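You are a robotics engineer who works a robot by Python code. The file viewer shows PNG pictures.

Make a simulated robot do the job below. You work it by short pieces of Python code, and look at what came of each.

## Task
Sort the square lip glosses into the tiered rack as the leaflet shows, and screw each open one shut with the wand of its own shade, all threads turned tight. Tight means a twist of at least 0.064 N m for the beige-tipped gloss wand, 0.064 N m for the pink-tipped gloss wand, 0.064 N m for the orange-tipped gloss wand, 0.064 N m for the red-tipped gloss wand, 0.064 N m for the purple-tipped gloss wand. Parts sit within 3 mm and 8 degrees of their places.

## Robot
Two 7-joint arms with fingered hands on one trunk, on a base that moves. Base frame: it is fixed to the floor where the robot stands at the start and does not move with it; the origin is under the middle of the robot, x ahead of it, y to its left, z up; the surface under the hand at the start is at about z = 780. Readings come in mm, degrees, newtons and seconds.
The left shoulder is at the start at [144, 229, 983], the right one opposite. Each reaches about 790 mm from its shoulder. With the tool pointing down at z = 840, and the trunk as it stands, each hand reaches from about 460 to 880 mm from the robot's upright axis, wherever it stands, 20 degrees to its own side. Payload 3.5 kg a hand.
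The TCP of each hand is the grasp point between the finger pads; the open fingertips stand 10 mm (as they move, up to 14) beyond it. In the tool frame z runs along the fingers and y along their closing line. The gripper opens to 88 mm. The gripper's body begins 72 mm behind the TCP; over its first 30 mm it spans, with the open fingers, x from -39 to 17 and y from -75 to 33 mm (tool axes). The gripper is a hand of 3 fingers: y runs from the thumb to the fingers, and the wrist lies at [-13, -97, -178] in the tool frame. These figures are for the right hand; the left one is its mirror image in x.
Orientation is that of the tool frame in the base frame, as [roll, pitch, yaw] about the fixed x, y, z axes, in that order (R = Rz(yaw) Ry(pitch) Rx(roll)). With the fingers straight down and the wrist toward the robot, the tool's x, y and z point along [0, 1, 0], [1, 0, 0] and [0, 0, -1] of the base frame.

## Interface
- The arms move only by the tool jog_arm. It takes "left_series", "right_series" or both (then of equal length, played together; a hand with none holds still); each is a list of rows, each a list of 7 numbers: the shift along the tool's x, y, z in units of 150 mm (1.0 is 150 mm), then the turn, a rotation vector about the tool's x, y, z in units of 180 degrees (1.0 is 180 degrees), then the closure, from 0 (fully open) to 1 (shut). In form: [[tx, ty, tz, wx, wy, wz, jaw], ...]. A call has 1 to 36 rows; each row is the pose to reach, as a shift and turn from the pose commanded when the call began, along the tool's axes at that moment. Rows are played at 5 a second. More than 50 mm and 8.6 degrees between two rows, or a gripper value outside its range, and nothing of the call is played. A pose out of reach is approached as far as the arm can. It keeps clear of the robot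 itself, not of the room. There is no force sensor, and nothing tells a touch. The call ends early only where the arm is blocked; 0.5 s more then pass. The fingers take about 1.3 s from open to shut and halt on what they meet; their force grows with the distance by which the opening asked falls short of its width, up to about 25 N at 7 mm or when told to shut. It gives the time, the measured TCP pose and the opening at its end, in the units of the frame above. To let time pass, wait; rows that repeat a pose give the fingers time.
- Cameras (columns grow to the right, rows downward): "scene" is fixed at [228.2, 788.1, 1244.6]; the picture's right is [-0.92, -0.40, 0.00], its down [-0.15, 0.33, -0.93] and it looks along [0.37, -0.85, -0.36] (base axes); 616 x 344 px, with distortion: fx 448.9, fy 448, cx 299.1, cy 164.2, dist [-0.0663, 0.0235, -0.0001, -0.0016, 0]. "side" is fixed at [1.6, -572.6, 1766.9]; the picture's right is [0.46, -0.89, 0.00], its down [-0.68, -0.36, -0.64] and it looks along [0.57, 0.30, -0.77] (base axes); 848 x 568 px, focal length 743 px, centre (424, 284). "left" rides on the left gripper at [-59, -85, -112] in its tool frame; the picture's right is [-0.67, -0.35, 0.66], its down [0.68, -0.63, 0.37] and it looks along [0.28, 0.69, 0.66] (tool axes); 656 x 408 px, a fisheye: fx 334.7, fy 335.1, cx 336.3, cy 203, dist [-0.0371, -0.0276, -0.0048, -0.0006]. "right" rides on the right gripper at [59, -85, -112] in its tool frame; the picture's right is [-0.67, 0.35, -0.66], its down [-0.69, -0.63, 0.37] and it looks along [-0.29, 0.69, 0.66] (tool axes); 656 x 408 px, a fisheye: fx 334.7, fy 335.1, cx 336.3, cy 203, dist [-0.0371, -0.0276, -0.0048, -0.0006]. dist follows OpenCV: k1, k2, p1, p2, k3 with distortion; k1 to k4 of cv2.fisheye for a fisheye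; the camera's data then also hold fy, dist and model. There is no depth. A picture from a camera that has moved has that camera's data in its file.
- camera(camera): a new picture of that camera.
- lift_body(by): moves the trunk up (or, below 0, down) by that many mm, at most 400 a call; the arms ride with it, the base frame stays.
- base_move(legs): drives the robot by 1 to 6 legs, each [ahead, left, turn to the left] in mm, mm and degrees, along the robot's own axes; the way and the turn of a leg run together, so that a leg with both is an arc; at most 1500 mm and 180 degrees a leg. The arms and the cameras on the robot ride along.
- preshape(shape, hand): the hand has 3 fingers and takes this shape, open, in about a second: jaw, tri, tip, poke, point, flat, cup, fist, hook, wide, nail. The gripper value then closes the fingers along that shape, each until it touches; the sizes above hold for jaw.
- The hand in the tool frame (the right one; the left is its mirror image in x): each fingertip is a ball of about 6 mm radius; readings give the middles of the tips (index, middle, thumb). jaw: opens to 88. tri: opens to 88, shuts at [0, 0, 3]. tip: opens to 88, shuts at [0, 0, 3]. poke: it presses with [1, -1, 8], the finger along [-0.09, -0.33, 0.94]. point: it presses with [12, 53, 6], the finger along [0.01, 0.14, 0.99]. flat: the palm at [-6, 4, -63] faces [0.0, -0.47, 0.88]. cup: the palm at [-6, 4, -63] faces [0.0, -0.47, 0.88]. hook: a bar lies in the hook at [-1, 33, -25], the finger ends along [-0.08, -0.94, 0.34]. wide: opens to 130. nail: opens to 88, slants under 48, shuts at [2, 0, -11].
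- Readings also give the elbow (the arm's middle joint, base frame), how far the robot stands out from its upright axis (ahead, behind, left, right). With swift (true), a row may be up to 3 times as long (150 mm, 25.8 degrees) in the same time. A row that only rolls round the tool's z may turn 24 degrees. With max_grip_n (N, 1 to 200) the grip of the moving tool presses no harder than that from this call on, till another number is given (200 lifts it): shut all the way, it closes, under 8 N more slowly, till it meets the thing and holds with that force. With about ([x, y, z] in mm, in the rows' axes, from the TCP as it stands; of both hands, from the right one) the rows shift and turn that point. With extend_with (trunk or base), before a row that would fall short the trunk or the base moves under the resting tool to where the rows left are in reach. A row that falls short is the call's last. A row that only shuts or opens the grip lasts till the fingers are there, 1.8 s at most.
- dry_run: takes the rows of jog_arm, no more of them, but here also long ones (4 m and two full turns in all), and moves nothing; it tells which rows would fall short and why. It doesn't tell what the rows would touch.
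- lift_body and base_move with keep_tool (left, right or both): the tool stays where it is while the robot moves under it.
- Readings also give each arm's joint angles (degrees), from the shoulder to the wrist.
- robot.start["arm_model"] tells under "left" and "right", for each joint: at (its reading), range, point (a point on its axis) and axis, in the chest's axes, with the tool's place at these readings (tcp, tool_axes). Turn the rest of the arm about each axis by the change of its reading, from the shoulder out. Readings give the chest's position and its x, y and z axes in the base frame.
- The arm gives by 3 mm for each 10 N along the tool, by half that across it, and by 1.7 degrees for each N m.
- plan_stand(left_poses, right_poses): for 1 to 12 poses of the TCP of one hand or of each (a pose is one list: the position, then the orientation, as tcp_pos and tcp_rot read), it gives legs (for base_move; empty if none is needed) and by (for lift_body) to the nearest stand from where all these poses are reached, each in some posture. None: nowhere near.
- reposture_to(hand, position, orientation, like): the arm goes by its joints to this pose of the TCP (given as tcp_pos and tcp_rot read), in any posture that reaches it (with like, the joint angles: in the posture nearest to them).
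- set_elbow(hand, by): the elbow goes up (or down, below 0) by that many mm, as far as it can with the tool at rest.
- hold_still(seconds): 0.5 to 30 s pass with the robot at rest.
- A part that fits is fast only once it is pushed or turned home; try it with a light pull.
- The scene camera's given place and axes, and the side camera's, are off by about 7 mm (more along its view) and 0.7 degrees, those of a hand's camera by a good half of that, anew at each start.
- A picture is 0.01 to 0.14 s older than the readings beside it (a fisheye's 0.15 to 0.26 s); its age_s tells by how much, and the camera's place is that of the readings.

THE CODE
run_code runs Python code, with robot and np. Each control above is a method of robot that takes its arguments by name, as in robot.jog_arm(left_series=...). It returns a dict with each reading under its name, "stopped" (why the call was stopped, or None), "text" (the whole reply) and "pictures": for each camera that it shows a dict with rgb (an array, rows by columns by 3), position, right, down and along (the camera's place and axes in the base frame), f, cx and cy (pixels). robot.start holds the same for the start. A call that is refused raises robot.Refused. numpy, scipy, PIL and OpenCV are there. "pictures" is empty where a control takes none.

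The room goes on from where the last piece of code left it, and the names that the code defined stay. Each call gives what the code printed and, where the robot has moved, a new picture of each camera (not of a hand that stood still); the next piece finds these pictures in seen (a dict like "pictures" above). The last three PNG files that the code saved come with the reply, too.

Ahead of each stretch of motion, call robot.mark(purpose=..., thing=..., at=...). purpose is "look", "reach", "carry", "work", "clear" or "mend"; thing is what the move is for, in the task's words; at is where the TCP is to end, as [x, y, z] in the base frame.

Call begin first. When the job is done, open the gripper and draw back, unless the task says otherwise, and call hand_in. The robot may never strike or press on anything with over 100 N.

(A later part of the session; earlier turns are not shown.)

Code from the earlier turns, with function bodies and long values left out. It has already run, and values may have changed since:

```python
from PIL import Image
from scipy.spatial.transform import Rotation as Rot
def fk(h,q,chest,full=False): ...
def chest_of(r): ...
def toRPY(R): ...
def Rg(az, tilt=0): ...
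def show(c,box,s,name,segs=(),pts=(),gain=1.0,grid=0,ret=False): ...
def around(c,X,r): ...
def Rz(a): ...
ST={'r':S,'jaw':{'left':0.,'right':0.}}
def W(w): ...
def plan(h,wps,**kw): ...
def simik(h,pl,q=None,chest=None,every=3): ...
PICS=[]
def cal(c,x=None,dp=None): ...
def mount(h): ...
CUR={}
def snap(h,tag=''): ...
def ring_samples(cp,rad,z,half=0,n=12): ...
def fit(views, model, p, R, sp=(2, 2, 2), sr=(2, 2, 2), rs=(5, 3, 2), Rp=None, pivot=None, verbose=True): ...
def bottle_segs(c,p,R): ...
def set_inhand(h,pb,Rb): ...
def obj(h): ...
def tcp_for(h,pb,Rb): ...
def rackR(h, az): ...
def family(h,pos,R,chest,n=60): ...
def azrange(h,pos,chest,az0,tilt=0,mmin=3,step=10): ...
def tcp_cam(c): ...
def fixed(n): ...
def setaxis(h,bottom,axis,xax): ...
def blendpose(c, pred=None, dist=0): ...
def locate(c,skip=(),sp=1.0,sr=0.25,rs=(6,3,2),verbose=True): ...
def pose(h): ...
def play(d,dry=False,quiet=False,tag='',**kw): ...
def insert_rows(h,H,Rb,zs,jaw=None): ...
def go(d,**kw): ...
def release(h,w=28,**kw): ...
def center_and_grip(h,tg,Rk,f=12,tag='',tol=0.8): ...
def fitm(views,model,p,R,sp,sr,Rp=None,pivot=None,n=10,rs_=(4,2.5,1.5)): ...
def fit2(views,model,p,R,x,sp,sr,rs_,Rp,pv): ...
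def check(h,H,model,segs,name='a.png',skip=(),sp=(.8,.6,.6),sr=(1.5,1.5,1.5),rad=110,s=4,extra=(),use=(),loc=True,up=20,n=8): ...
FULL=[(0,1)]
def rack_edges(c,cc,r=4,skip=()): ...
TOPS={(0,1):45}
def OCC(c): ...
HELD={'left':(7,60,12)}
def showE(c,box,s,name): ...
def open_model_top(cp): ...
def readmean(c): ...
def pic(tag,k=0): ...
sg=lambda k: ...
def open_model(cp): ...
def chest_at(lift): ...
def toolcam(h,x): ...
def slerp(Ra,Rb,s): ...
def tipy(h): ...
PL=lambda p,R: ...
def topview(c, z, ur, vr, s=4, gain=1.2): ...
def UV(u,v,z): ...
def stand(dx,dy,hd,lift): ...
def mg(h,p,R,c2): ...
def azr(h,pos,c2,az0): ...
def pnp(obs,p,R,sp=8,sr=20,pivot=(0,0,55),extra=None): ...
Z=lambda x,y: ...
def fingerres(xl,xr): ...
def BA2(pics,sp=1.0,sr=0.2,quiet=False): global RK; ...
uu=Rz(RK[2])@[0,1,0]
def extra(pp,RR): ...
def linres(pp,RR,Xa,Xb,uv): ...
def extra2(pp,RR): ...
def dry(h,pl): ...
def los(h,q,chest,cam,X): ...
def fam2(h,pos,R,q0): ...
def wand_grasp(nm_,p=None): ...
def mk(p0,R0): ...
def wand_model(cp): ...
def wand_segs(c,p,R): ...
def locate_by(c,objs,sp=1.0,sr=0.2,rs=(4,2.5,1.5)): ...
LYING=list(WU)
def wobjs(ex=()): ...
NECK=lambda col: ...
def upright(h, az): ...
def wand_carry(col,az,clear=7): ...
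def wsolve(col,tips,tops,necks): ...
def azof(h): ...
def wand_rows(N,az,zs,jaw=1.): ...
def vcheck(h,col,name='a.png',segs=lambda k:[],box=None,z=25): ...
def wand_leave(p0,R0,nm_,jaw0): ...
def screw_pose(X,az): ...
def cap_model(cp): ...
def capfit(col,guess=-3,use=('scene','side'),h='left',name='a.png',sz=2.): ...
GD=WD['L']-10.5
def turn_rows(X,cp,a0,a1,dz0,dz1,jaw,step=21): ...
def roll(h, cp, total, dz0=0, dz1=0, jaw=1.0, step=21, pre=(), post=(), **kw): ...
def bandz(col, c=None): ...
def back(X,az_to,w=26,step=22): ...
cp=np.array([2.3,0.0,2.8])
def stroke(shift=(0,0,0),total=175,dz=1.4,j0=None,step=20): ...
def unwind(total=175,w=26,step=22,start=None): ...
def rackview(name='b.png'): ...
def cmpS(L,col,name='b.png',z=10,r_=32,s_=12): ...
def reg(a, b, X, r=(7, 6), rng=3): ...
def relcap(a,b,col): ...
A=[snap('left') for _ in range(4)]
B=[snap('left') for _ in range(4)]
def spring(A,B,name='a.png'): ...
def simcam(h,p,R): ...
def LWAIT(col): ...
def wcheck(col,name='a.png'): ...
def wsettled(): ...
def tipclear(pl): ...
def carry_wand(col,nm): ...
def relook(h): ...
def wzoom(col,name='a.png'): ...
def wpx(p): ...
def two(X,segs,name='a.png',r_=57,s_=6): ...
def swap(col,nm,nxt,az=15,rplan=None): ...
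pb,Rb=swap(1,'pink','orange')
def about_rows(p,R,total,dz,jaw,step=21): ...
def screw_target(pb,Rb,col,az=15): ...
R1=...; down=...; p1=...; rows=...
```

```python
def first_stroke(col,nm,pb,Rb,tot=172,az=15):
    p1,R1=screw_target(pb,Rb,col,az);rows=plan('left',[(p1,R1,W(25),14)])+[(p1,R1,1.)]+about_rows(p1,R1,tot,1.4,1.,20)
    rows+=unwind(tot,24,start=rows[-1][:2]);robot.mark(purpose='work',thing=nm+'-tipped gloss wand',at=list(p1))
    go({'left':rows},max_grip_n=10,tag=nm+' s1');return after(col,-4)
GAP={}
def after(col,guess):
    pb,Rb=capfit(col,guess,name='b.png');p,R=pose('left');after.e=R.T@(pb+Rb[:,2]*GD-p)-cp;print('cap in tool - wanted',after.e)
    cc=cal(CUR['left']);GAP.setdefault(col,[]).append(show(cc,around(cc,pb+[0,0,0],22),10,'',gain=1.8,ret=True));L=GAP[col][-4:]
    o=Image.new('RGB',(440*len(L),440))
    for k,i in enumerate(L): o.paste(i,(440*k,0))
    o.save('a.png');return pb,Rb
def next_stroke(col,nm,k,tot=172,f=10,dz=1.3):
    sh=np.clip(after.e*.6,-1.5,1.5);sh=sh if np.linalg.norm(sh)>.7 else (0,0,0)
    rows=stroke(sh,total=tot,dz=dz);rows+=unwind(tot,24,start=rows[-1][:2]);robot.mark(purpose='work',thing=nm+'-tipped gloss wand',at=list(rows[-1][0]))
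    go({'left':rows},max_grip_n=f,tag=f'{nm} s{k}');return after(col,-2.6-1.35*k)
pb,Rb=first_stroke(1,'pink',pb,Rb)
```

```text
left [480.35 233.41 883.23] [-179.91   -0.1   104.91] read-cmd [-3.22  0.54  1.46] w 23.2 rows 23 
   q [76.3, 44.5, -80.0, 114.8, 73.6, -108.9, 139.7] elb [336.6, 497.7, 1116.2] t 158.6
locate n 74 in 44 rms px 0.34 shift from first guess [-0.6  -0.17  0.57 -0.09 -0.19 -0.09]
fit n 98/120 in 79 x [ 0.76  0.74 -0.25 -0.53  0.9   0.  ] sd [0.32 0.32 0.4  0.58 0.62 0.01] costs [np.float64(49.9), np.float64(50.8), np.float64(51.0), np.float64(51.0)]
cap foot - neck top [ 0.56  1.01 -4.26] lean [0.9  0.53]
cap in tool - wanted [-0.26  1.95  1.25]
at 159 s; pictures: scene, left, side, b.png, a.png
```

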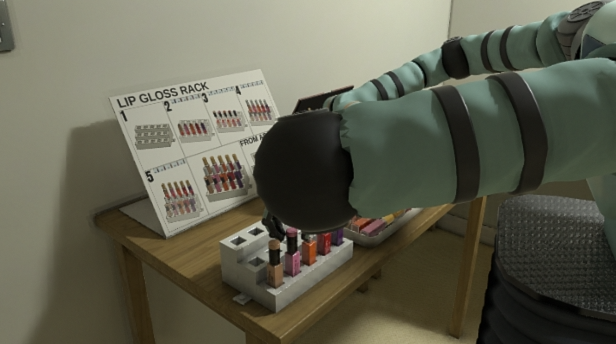

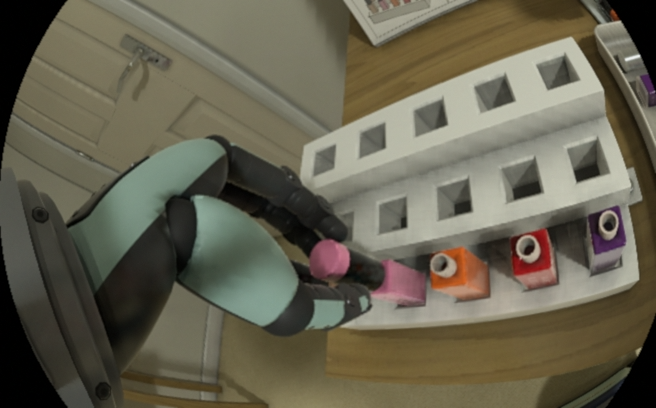

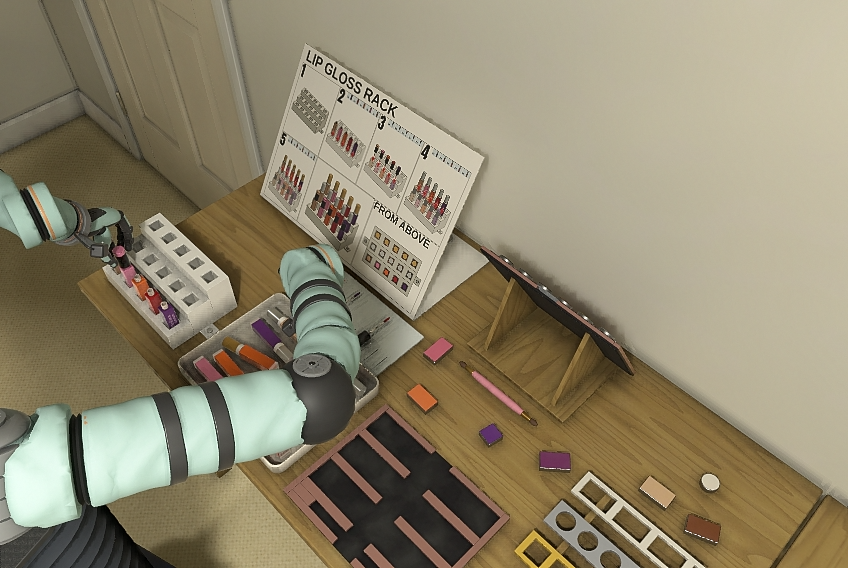

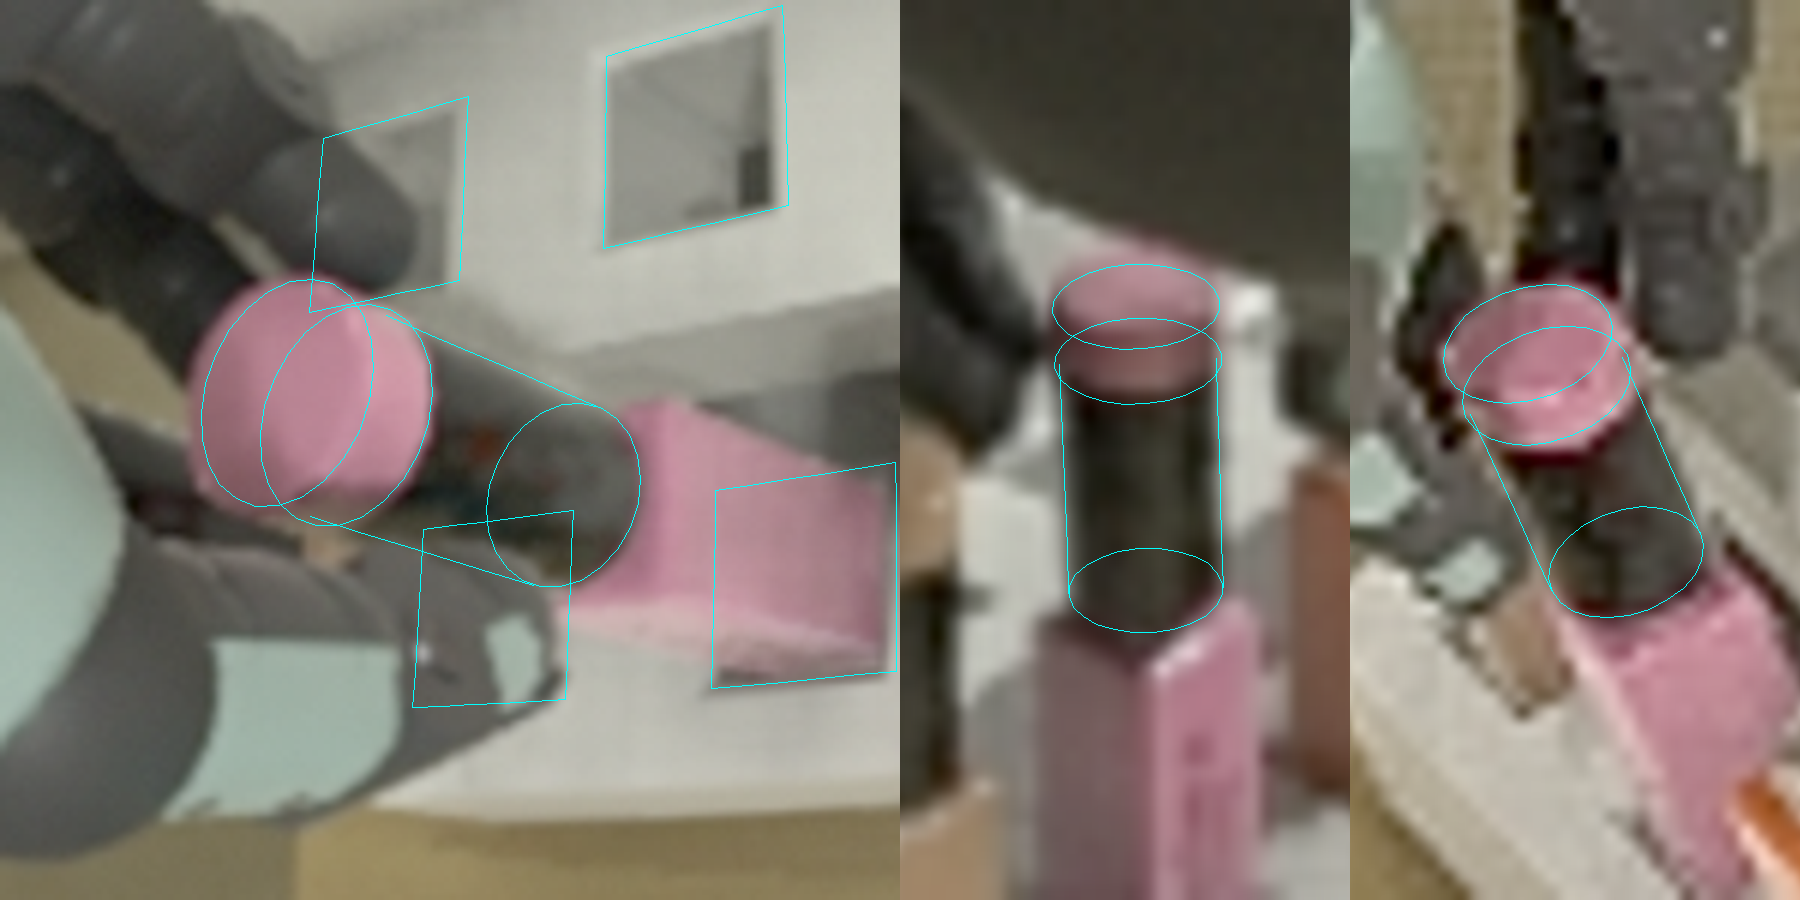

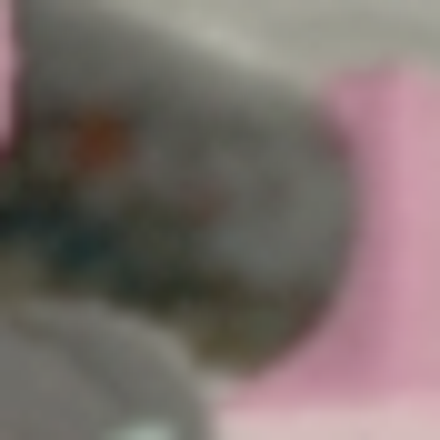

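```python
pb,Rb=next_stroke(1,'pink',2);pb,Rb=next_stroke(1,'pink',3)
```

```text
left [480.89 233.2  881.76] [-179.9    -0.24  104.91] read-cmd [-1.6   0.28 -0.28] w 22.4 rows 20 
   q [76.9, 44.3, -80.5, 114.3, 74.0, -108.7, 139.8] elb [337.5, 497.7, 1119.4] t 164.3
locate n 73 in 46 rms px 0.41 shift from first guess [ 0.39 -0.07 -0.53 -0.04 -0.16  0.01]
fit n 98/120 in 74 x [ 0.06  0.99 -0.41 -0.55  0.32 -0.  ] sd [0.33 0.33 0.39 0.61 0.67 0.01] costs [np.float64(53.6), np.float64(53.7), np.float64(53.7), np.float64(53.7)]
cap foot - neck top [-0.23  1.01 -5.71] lean [0.32 0.55]
cap in tool - wanted [ 0.47 -0.25  0.16]
left [481.08 233.11 879.93] [-179.77   -0.24  104.85] read-cmd [-1.5   0.13 -0.36] w 24.4 rows 19 
   q [75.9, 44.3, -80.2, 113.9, 73.0, -107.9, 138.9] elb [335.3, 498.8, 1120.9] t 169.9
locate n 70 in 47 rms px 0.63 shift from first guess [-0.59 -0.56 -0.19 -0.1  -0.09 -0.64]
fit n 96/120 in 76 x [ 0.56  0.51 -0.21  0.11  0.66  0.  ] sd [0.36 0.38 0.38 0.67 0.67 0.01] costs [np.float64(51.3), np.float64(51.6), np.float64(51.6), np.float64(51.6)]
cap foot - neck top [ 0.44  0.66 -6.86] lean [ 0.66 -0.11]
cap in tool - wanted [ 0.91  0.59 -0.34]
at 170 s; pictures: scene, left, side, b.png, a.png
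```

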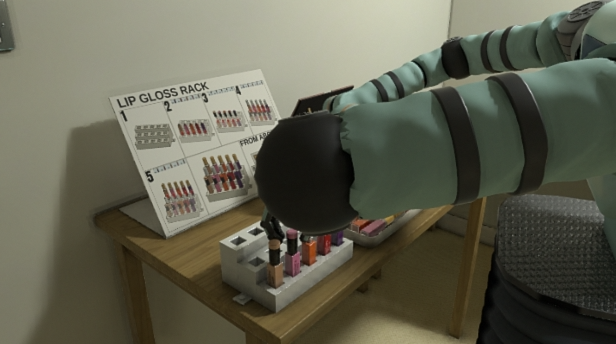

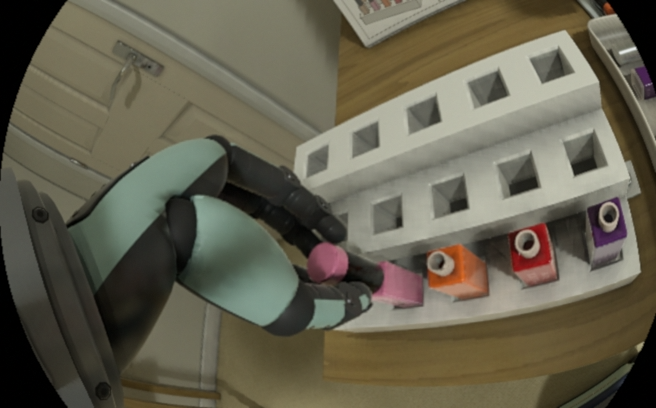

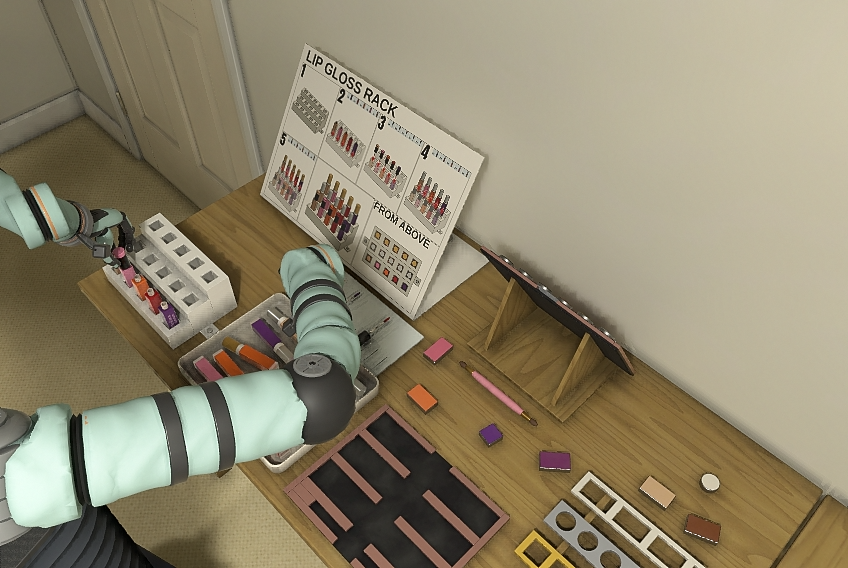

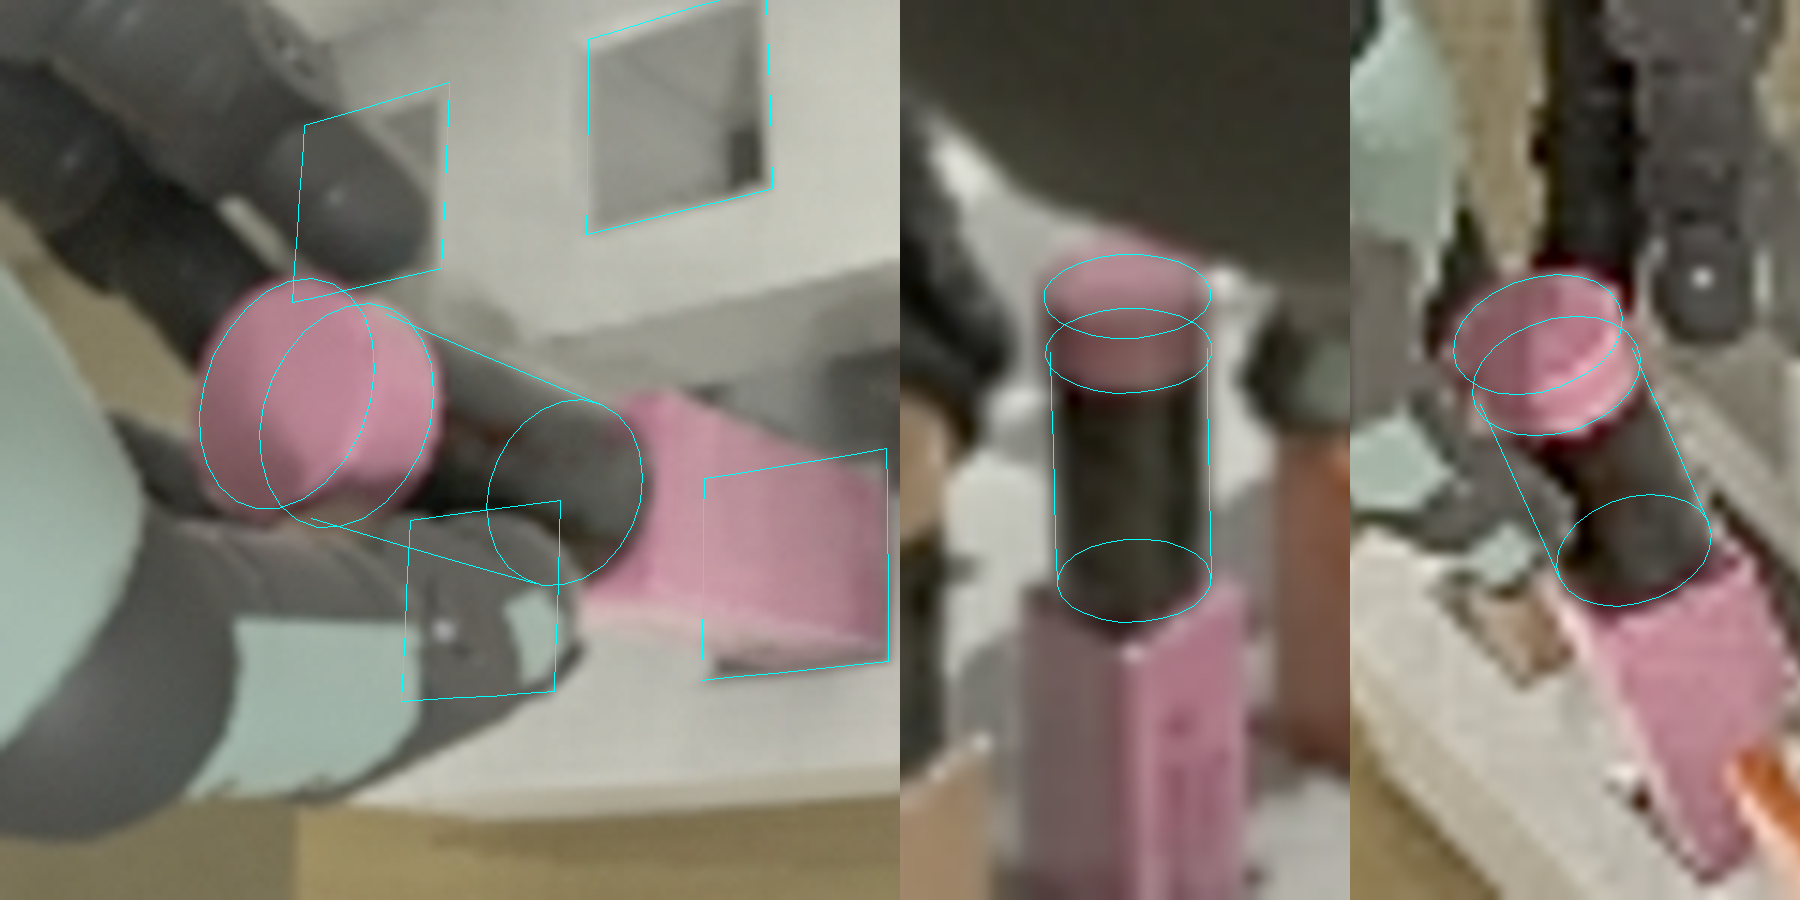

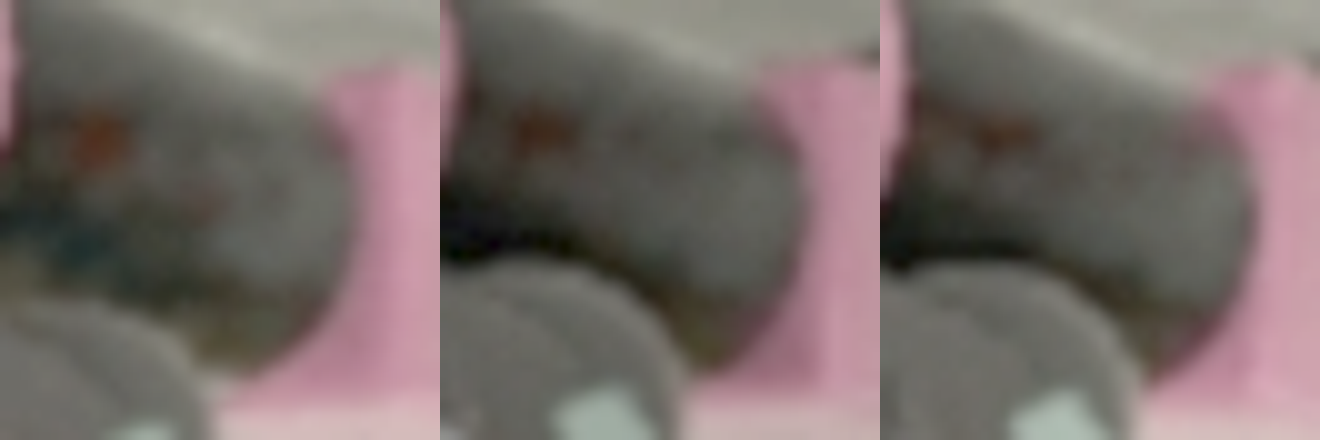

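```python
def last_stroke(col,nm,tot=110):
    sh=np.clip(after.e*.6,-1.5,1.5);sh=sh if np.linalg.norm(sh)>.7 else (0,0,0)
    rows=stroke(sh,total=tot,dz=.3,step=19);robot.mark(purpose='work',thing=nm+'-tipped gloss wand',at=list(rows[-1][0]))
    r=go({'left':rows},max_grip_n=16,tag=nm+' last')
    T=np.mean([r['left_fingertips']]+[robot.camera(camera='left').get('left_fingertips',r['left_fingertips']) for _ in range(5)],0);print('tips',T)
    L=[[c for c in PICS if c['tag']==t and c['name']=='left'][-1] for t in('cap held','turn1','beige s5')]+[CUR['left']]
    o=Image.new('RGB',(1800,1200))
    for k,c in enumerate(L): o.paste(show(c,(260,215,410,315),6,'',gain=1.8,ret=True),(900*(k%2),600*(k//2)))
    o.save('a.png')
last_stroke(1,'pink')
```

```text
left [476.82 234.71 880.2 ] [-179.9     0.59   -5.23] read-cmd [-2.32  0.79  0.97] w 8.7 rows 7 
   q [74.5, 53.7, -76.6, 92.9, 128.2, -59.6, -37.7] elb [312.8, 542.4, 1131.6] t 172.2
tips [[ -5.1   3.9   1.7]
 [  9.9  10.1   4.2]
 [ -4.2 -10.4   0.6]]
at 172 s; pictures: scene, left, side, a.png
```

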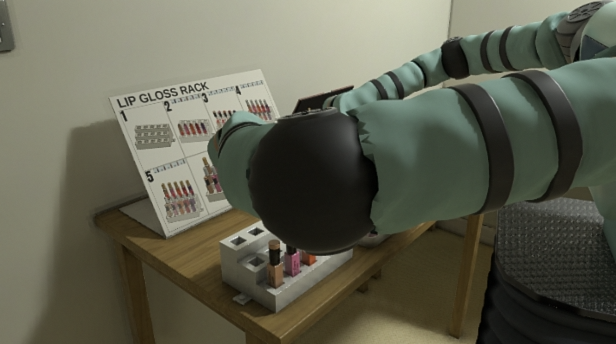

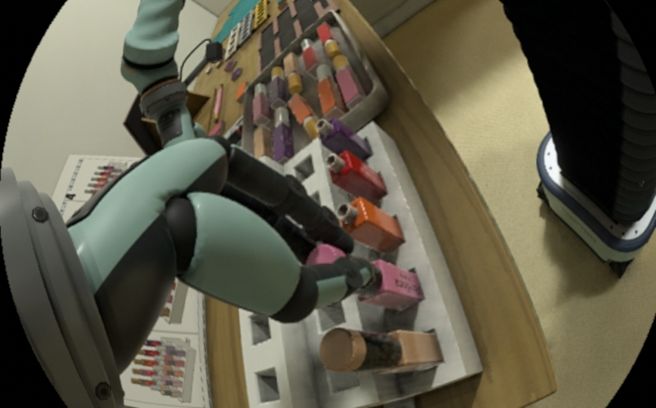

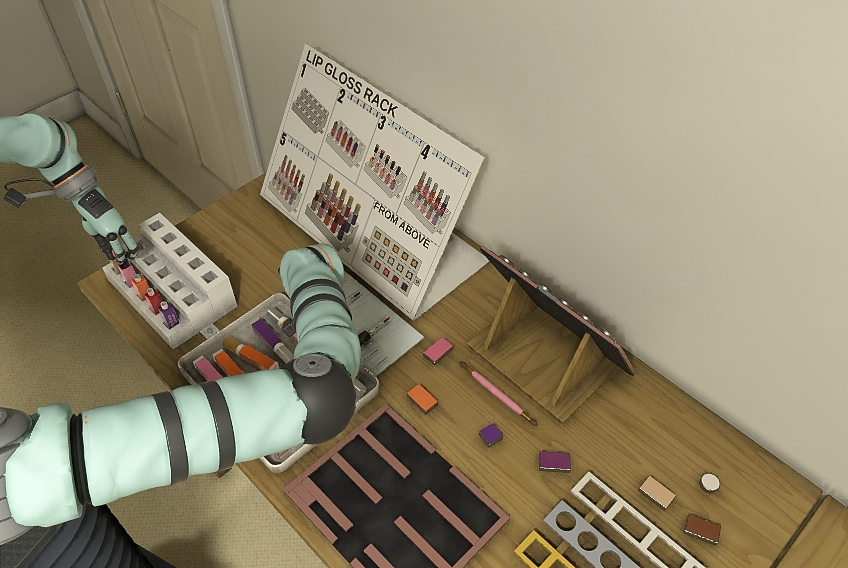

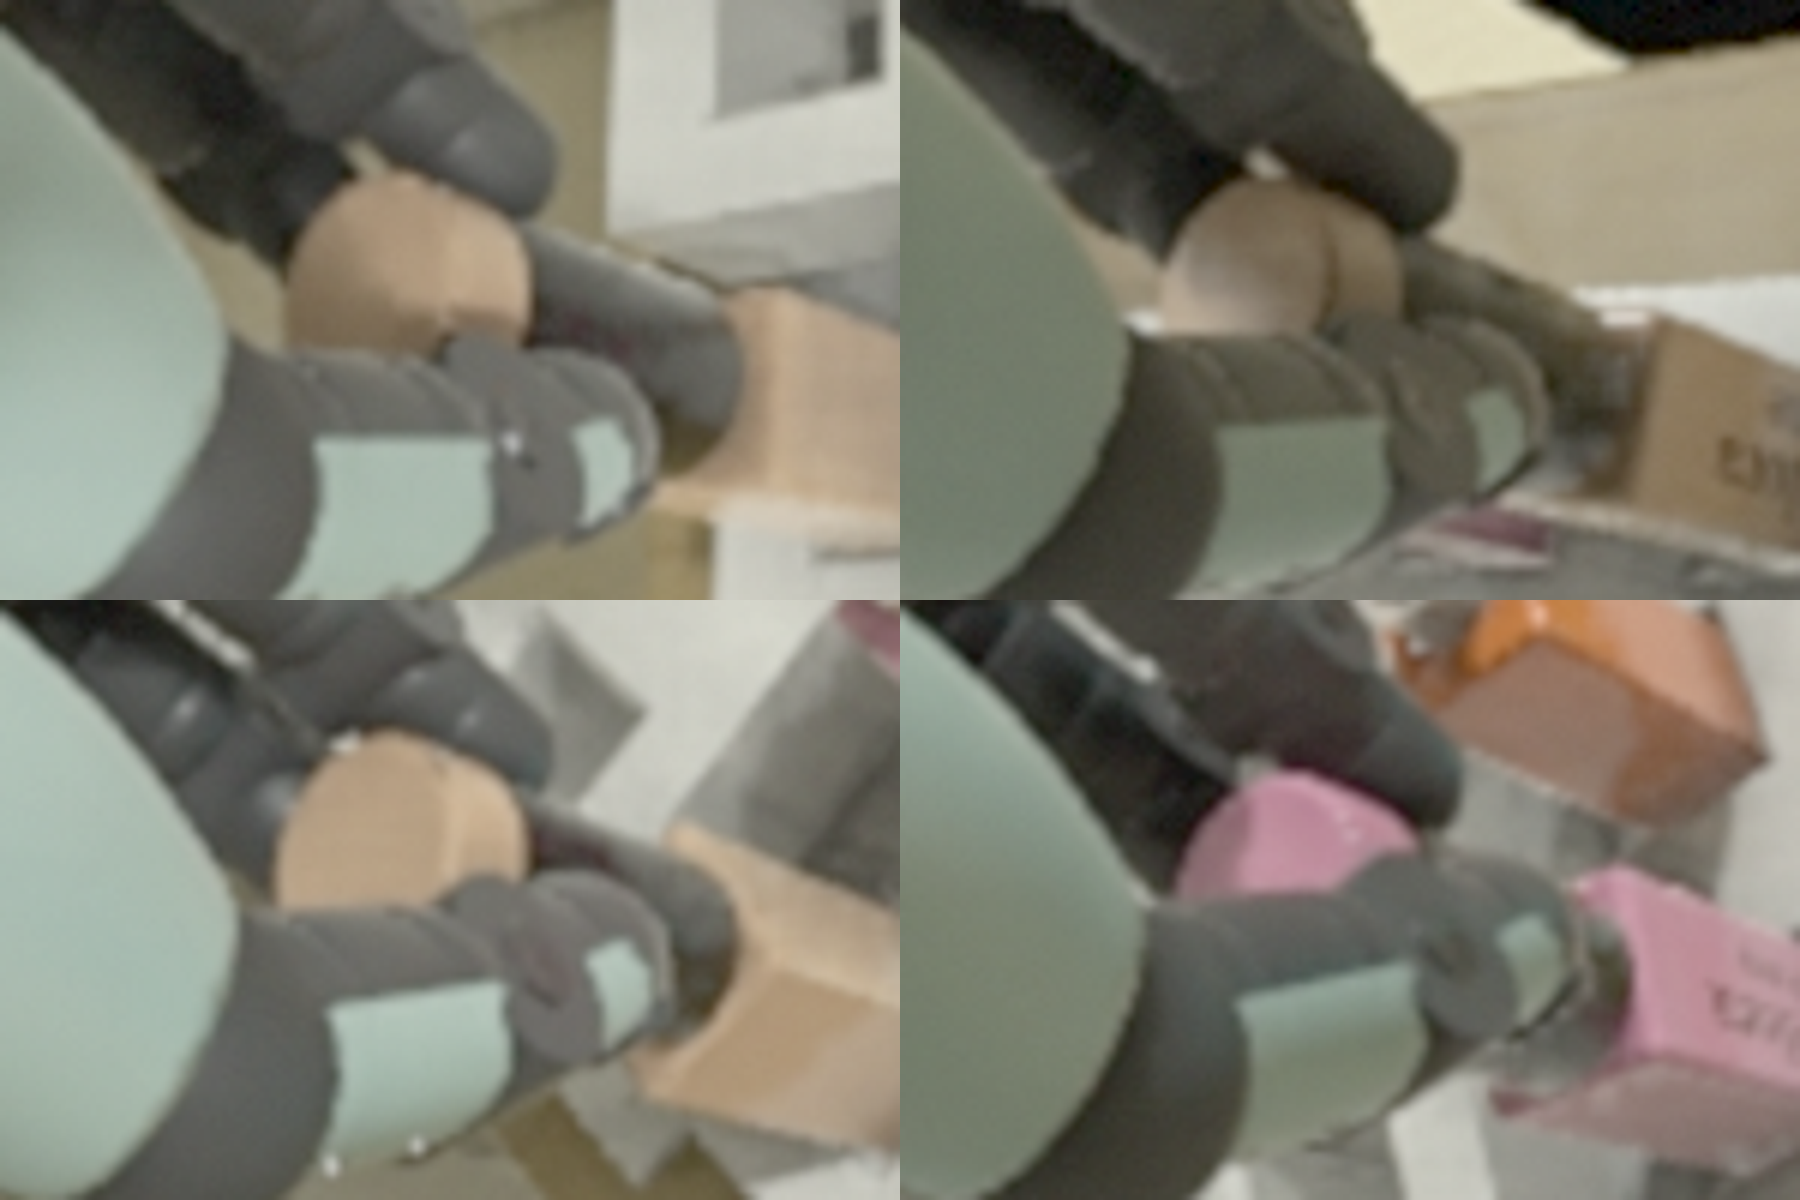

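```python
def open_measure(nm,w=24,h='left'):
    A=[snap(h) for _ in range(4)];r0=ST['r']
    robot.mark(purpose='clear',thing=nm+'-tipped gloss wand',at=list(pose(h)[0]))
    r=robot.jog_arm(**{h+'_series':[[0,0,0,0,0,0,W(w)]]});ST['r']=r;ST['jaw'][h]=W(w);print(r[h+'_fingertips'],np.array(r[h+'_joint angles'])-r0[h+'_joint angles'])
    B=[snap(h) for _ in range(4)];x=spring(A[1:],B[1:]);c=cal(A[-1]);P_,R_=A[-1]['tcp'];Q=Rot.from_rotvec(np.radians(x[3:])).as_matrix()
    print('load deflection in tool axes: mm',-R_.T@(c['position']+x[:3]+Q@(P_-c['position'])-P_),'deg x100',-R_.T@x[3:]*100)
    blendpose(CUR[h]);return A,B
A2,B2=open_measure('pink')
o=Image.new('RGB',(1800,1200))
for k,c in enumerate([A[-1],B[-1],A2[-1],B2[-1]]): o.paste(show(c,(260,205,440,325),5,'',gain=1.8,ret=True),(900*(k%2),600*(k//2)))
o.save('a.png')
```

```text
[[-4.8, 16.4, 3.2], [8.7, 18.2, 4.0], [-0.3, -18.6, 3.3]] [ 0.1 -0.1 -0.1 -0.1  0.  -0.1  0.2]
n 393 med px 0.17043298186507627 tcp shift [-0.33  0.5   0.22] turn deg x100 [ 12.37  11.59 -70.44] sd [0.81 0.57 0.61] twist Nm 0.414
load deflection in tool axes: mm [0.38 0.47 0.21] deg x100 [-12.17  12.5  -70.32]
at 174 s; pictures: scene, left, side, a.png
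```

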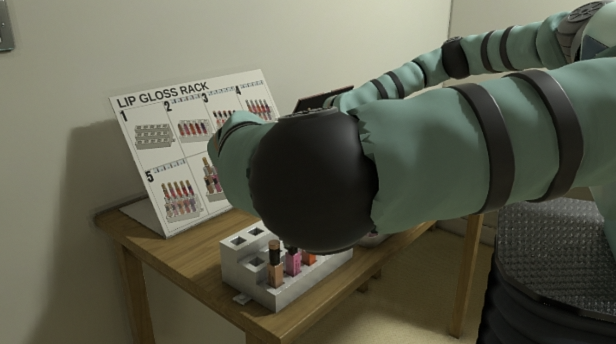

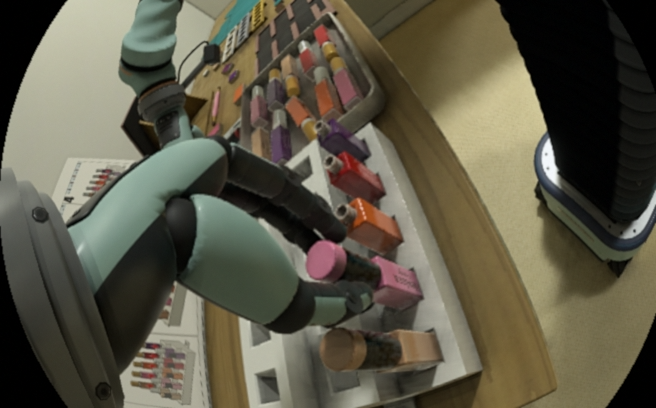

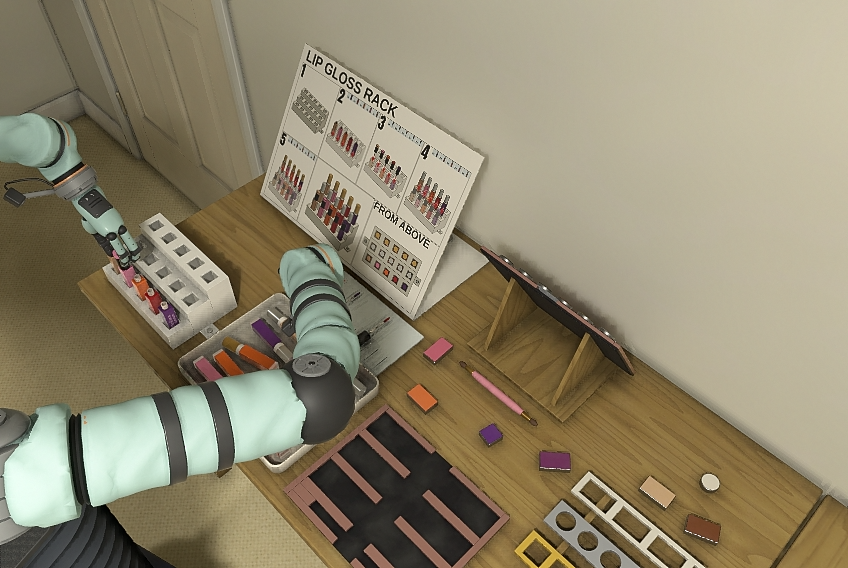

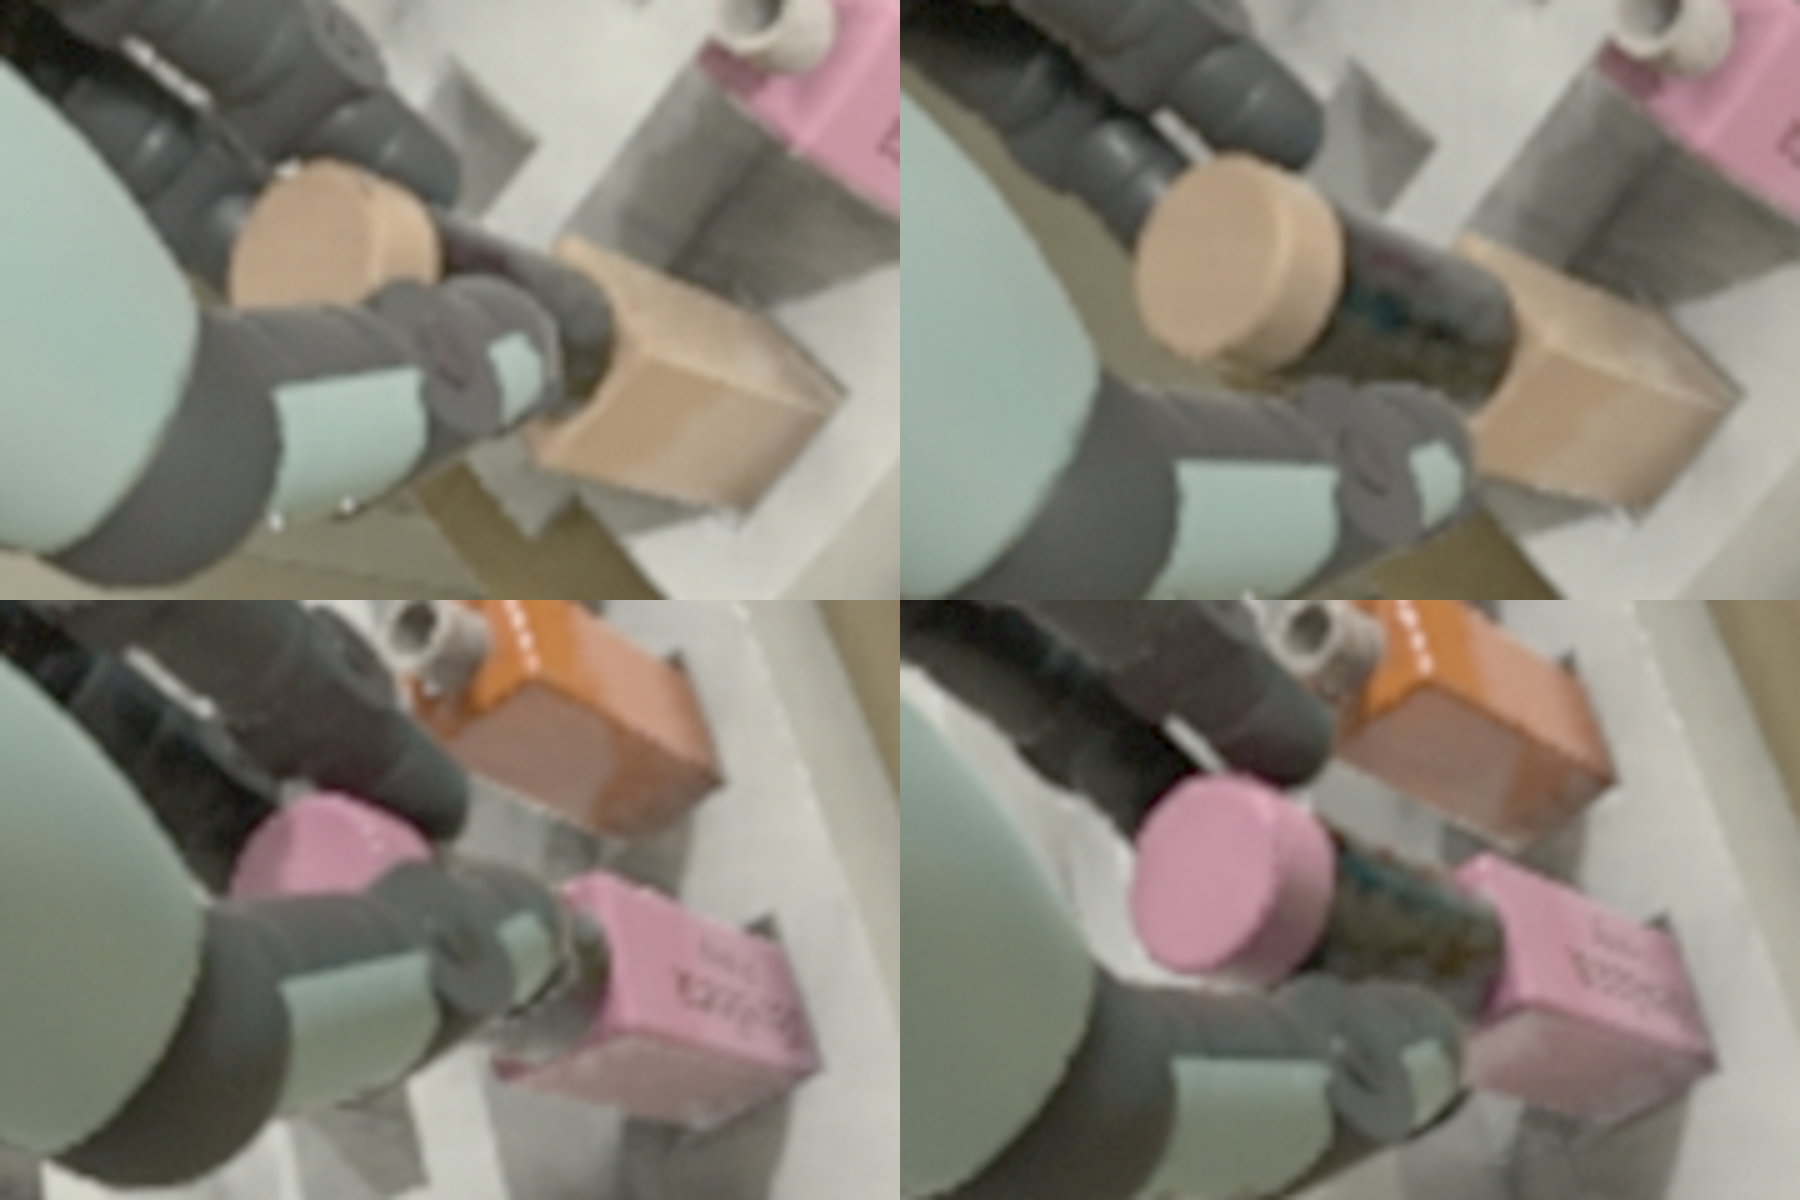

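```python
print(A2[-1]['tcp'][0],toRPY(A2[-1]['tcp'][1]),B2[-1]['tcp'][0],toRPY(B2[-1]['tcp'][1]))
q=np.array(ST['r']['left_joint angles']);ch=chest_of(ST['r']);p_,R_=fk('left',q,ch)[:2]
def jac(q):
    p_,R_=fk('left',q,ch)[:2];J=[]
    for i in range(7):
        d=np.zeros(7);d[i]=.01;p2,R2=fk('left',q+d,ch)[:2];J.append(np.r_[R_.T@(p2-p_),np.degrees(Rot.from_matrix(R_.T@R2).as_rotvec())]/.01)
    return np.array(J).T
J=jac(q);print(J);print('from the joints',J@np.array([.1,-.1,-.1,-.1,0,-.1,.2]))
print(np.linalg.pinv(J)@np.array([.38,.47,.21,-.12,.125,-.70]))
J1=jac(np.array([73.7, 62.7, -81.6, 114.8, 61.8, -55.5, 70.4]));print(np.linalg.pinv(J1)@np.array([.287,.296,.53,-.067,.198,-.07]))
```

```text
[476.6 235.3 880.1] [-179.9    0.7   -5. ] [476.8 235.7 880.2] [-179.8    0.7   -4.9]
[[ 4.41  2.84  3.7  -5.28 -1.94  1.58 -0.52]
 [ 1.95 -8.46  2.7   4.2   1.99  2.29  0.18]
 [-7.23 -1.12 -6.37 -0.96 -1.22 -1.14 -0.13]
 [ 0.05  0.39 -0.71 -0.24 -0.63 -0.69  0.  ]
 [ 0.96  0.25  0.69 -0.09 -0.75  0.12 -0.6 ]
 [ 0.29 -0.89 -0.12  0.97 -0.22 -0.72 -0.8 ]]
from the joints [ 0.05  0.16  0.21  0.13 -0.12 -0.06]
[-0.06  0.14 -0.07  0.32 -0.62  0.78  0.56]
[-0.07 -0.1   0.   -0.02 -0.31 -0.19  0.24]
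at 174 s; pictures: none, as the robot has not moved
```

```python
def hover_check(nm):
    o=CUR['right'];c=snap('right','hover '+nm);PICS.append(c);blendpose(c,tcp_cam(o),0)
    cc=locate_by(c,wobjs());print(pose('right')[0],wand_grasp(nm)[0])
    show(cc,(130,130,430,408),4,'a.png',sum([wand_segs(cc,p,R) for _,p,R in wobjs()],[]),gain=1.3)
hover_check('orange')
```

```text
locate_by n 64 in 52 shift [ 0.74 -0.75 -1.2  -0.05  0.01  0.  ]
[598.65 -47.89 818.45] [598.35 -47.06 796.07]
at 174 s; pictures: a.png
```

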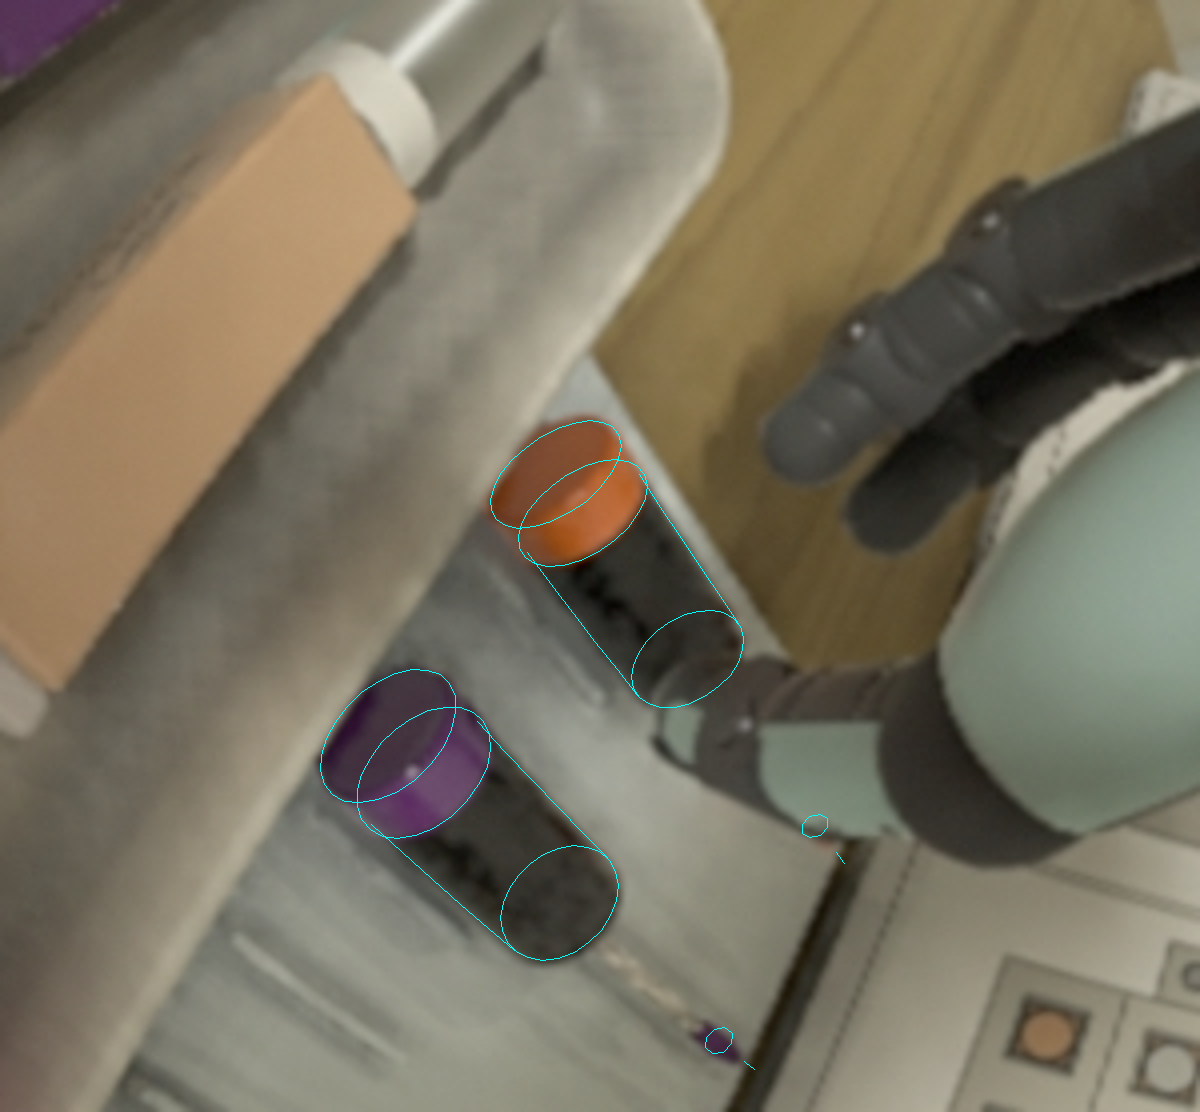

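```python
def take_wand(col,nm):
    locate(CUR['left'],skip=FULL);p0,R0=pose('left');pw,Rw=LWAIT(col)
    pl=plan('left',[(p0+[0,0,27],None,None,16),(p0+[0,0,38]+uu*12,slerp(R0,Rw,.2),None),(pw,Rw,None,28)],blend=8,w=8)
    tg,Rk=wand_grasp(nm);tg=tg-[0,0,.2]
    pr=plan('right',[(tg,Rk,None,10)]);n=max(len(pl),len(pr));pr=[(*pose('right'),ST['jaw']['right'])]*(n-len(pr))+pr+[(tg,Rk,1.)]
    robot.mark(purpose='reach',thing=nm+'-tipped gloss wand',at=list(tg))
    r=go({'left':pl,'right':pr},max_grip_n=8,tag=nm+' wand held');print(r['right_fingertips'])
    LYING.remove(nm);c=CUR['right'];cc=cal(c);wsettled();HELD['right']=(0,30,10);locate(CUR['left'],skip=FULL)
    show(cc,(200,160,440,400),4,'a.png',wand_segs(cc,*obj('right')),gain=1.3)
take_wand(2,'orange')
```

```text
locate n 17 in 14 rms px 0.35 shift from first guess [-0.02  0.19  0.26  0.15 -0.15 -0.18]
left [500.24 297.82 919.63] [179.84   0.02  64.8 ] read-cmd [ 0.19  1.67 -0.64] w 23.0 rows 13 
   q [82.0, 68.4, -85.8, 116.9, 67.1, -55.1, 73.2] elb [280.6, 585.9, 1190.2] t 177.7
right [598.11 -46.88 796.46] [180.    22.03 162.54] read-cmd [-0.71  0.53  1.73] w 13.3 rows 13 
   q [65.2, 52.0, -78.2, 77.9, 95.1, -28.5, -38.4] elb [296.8, -272.0, 1087.7] t 177.7
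[[4.8, 12.0, 3.5], [-10.0, 13.0, 2.9], [-0.4, -13.2, 2.6]]
locate n 73 in 53 rms px 0.35 shift from first guess [ 0.05 -0.56 -0.37 -0.03 -0.2  -0.08]
at 178 s; pictures: scene, right, left, side, a.png
```

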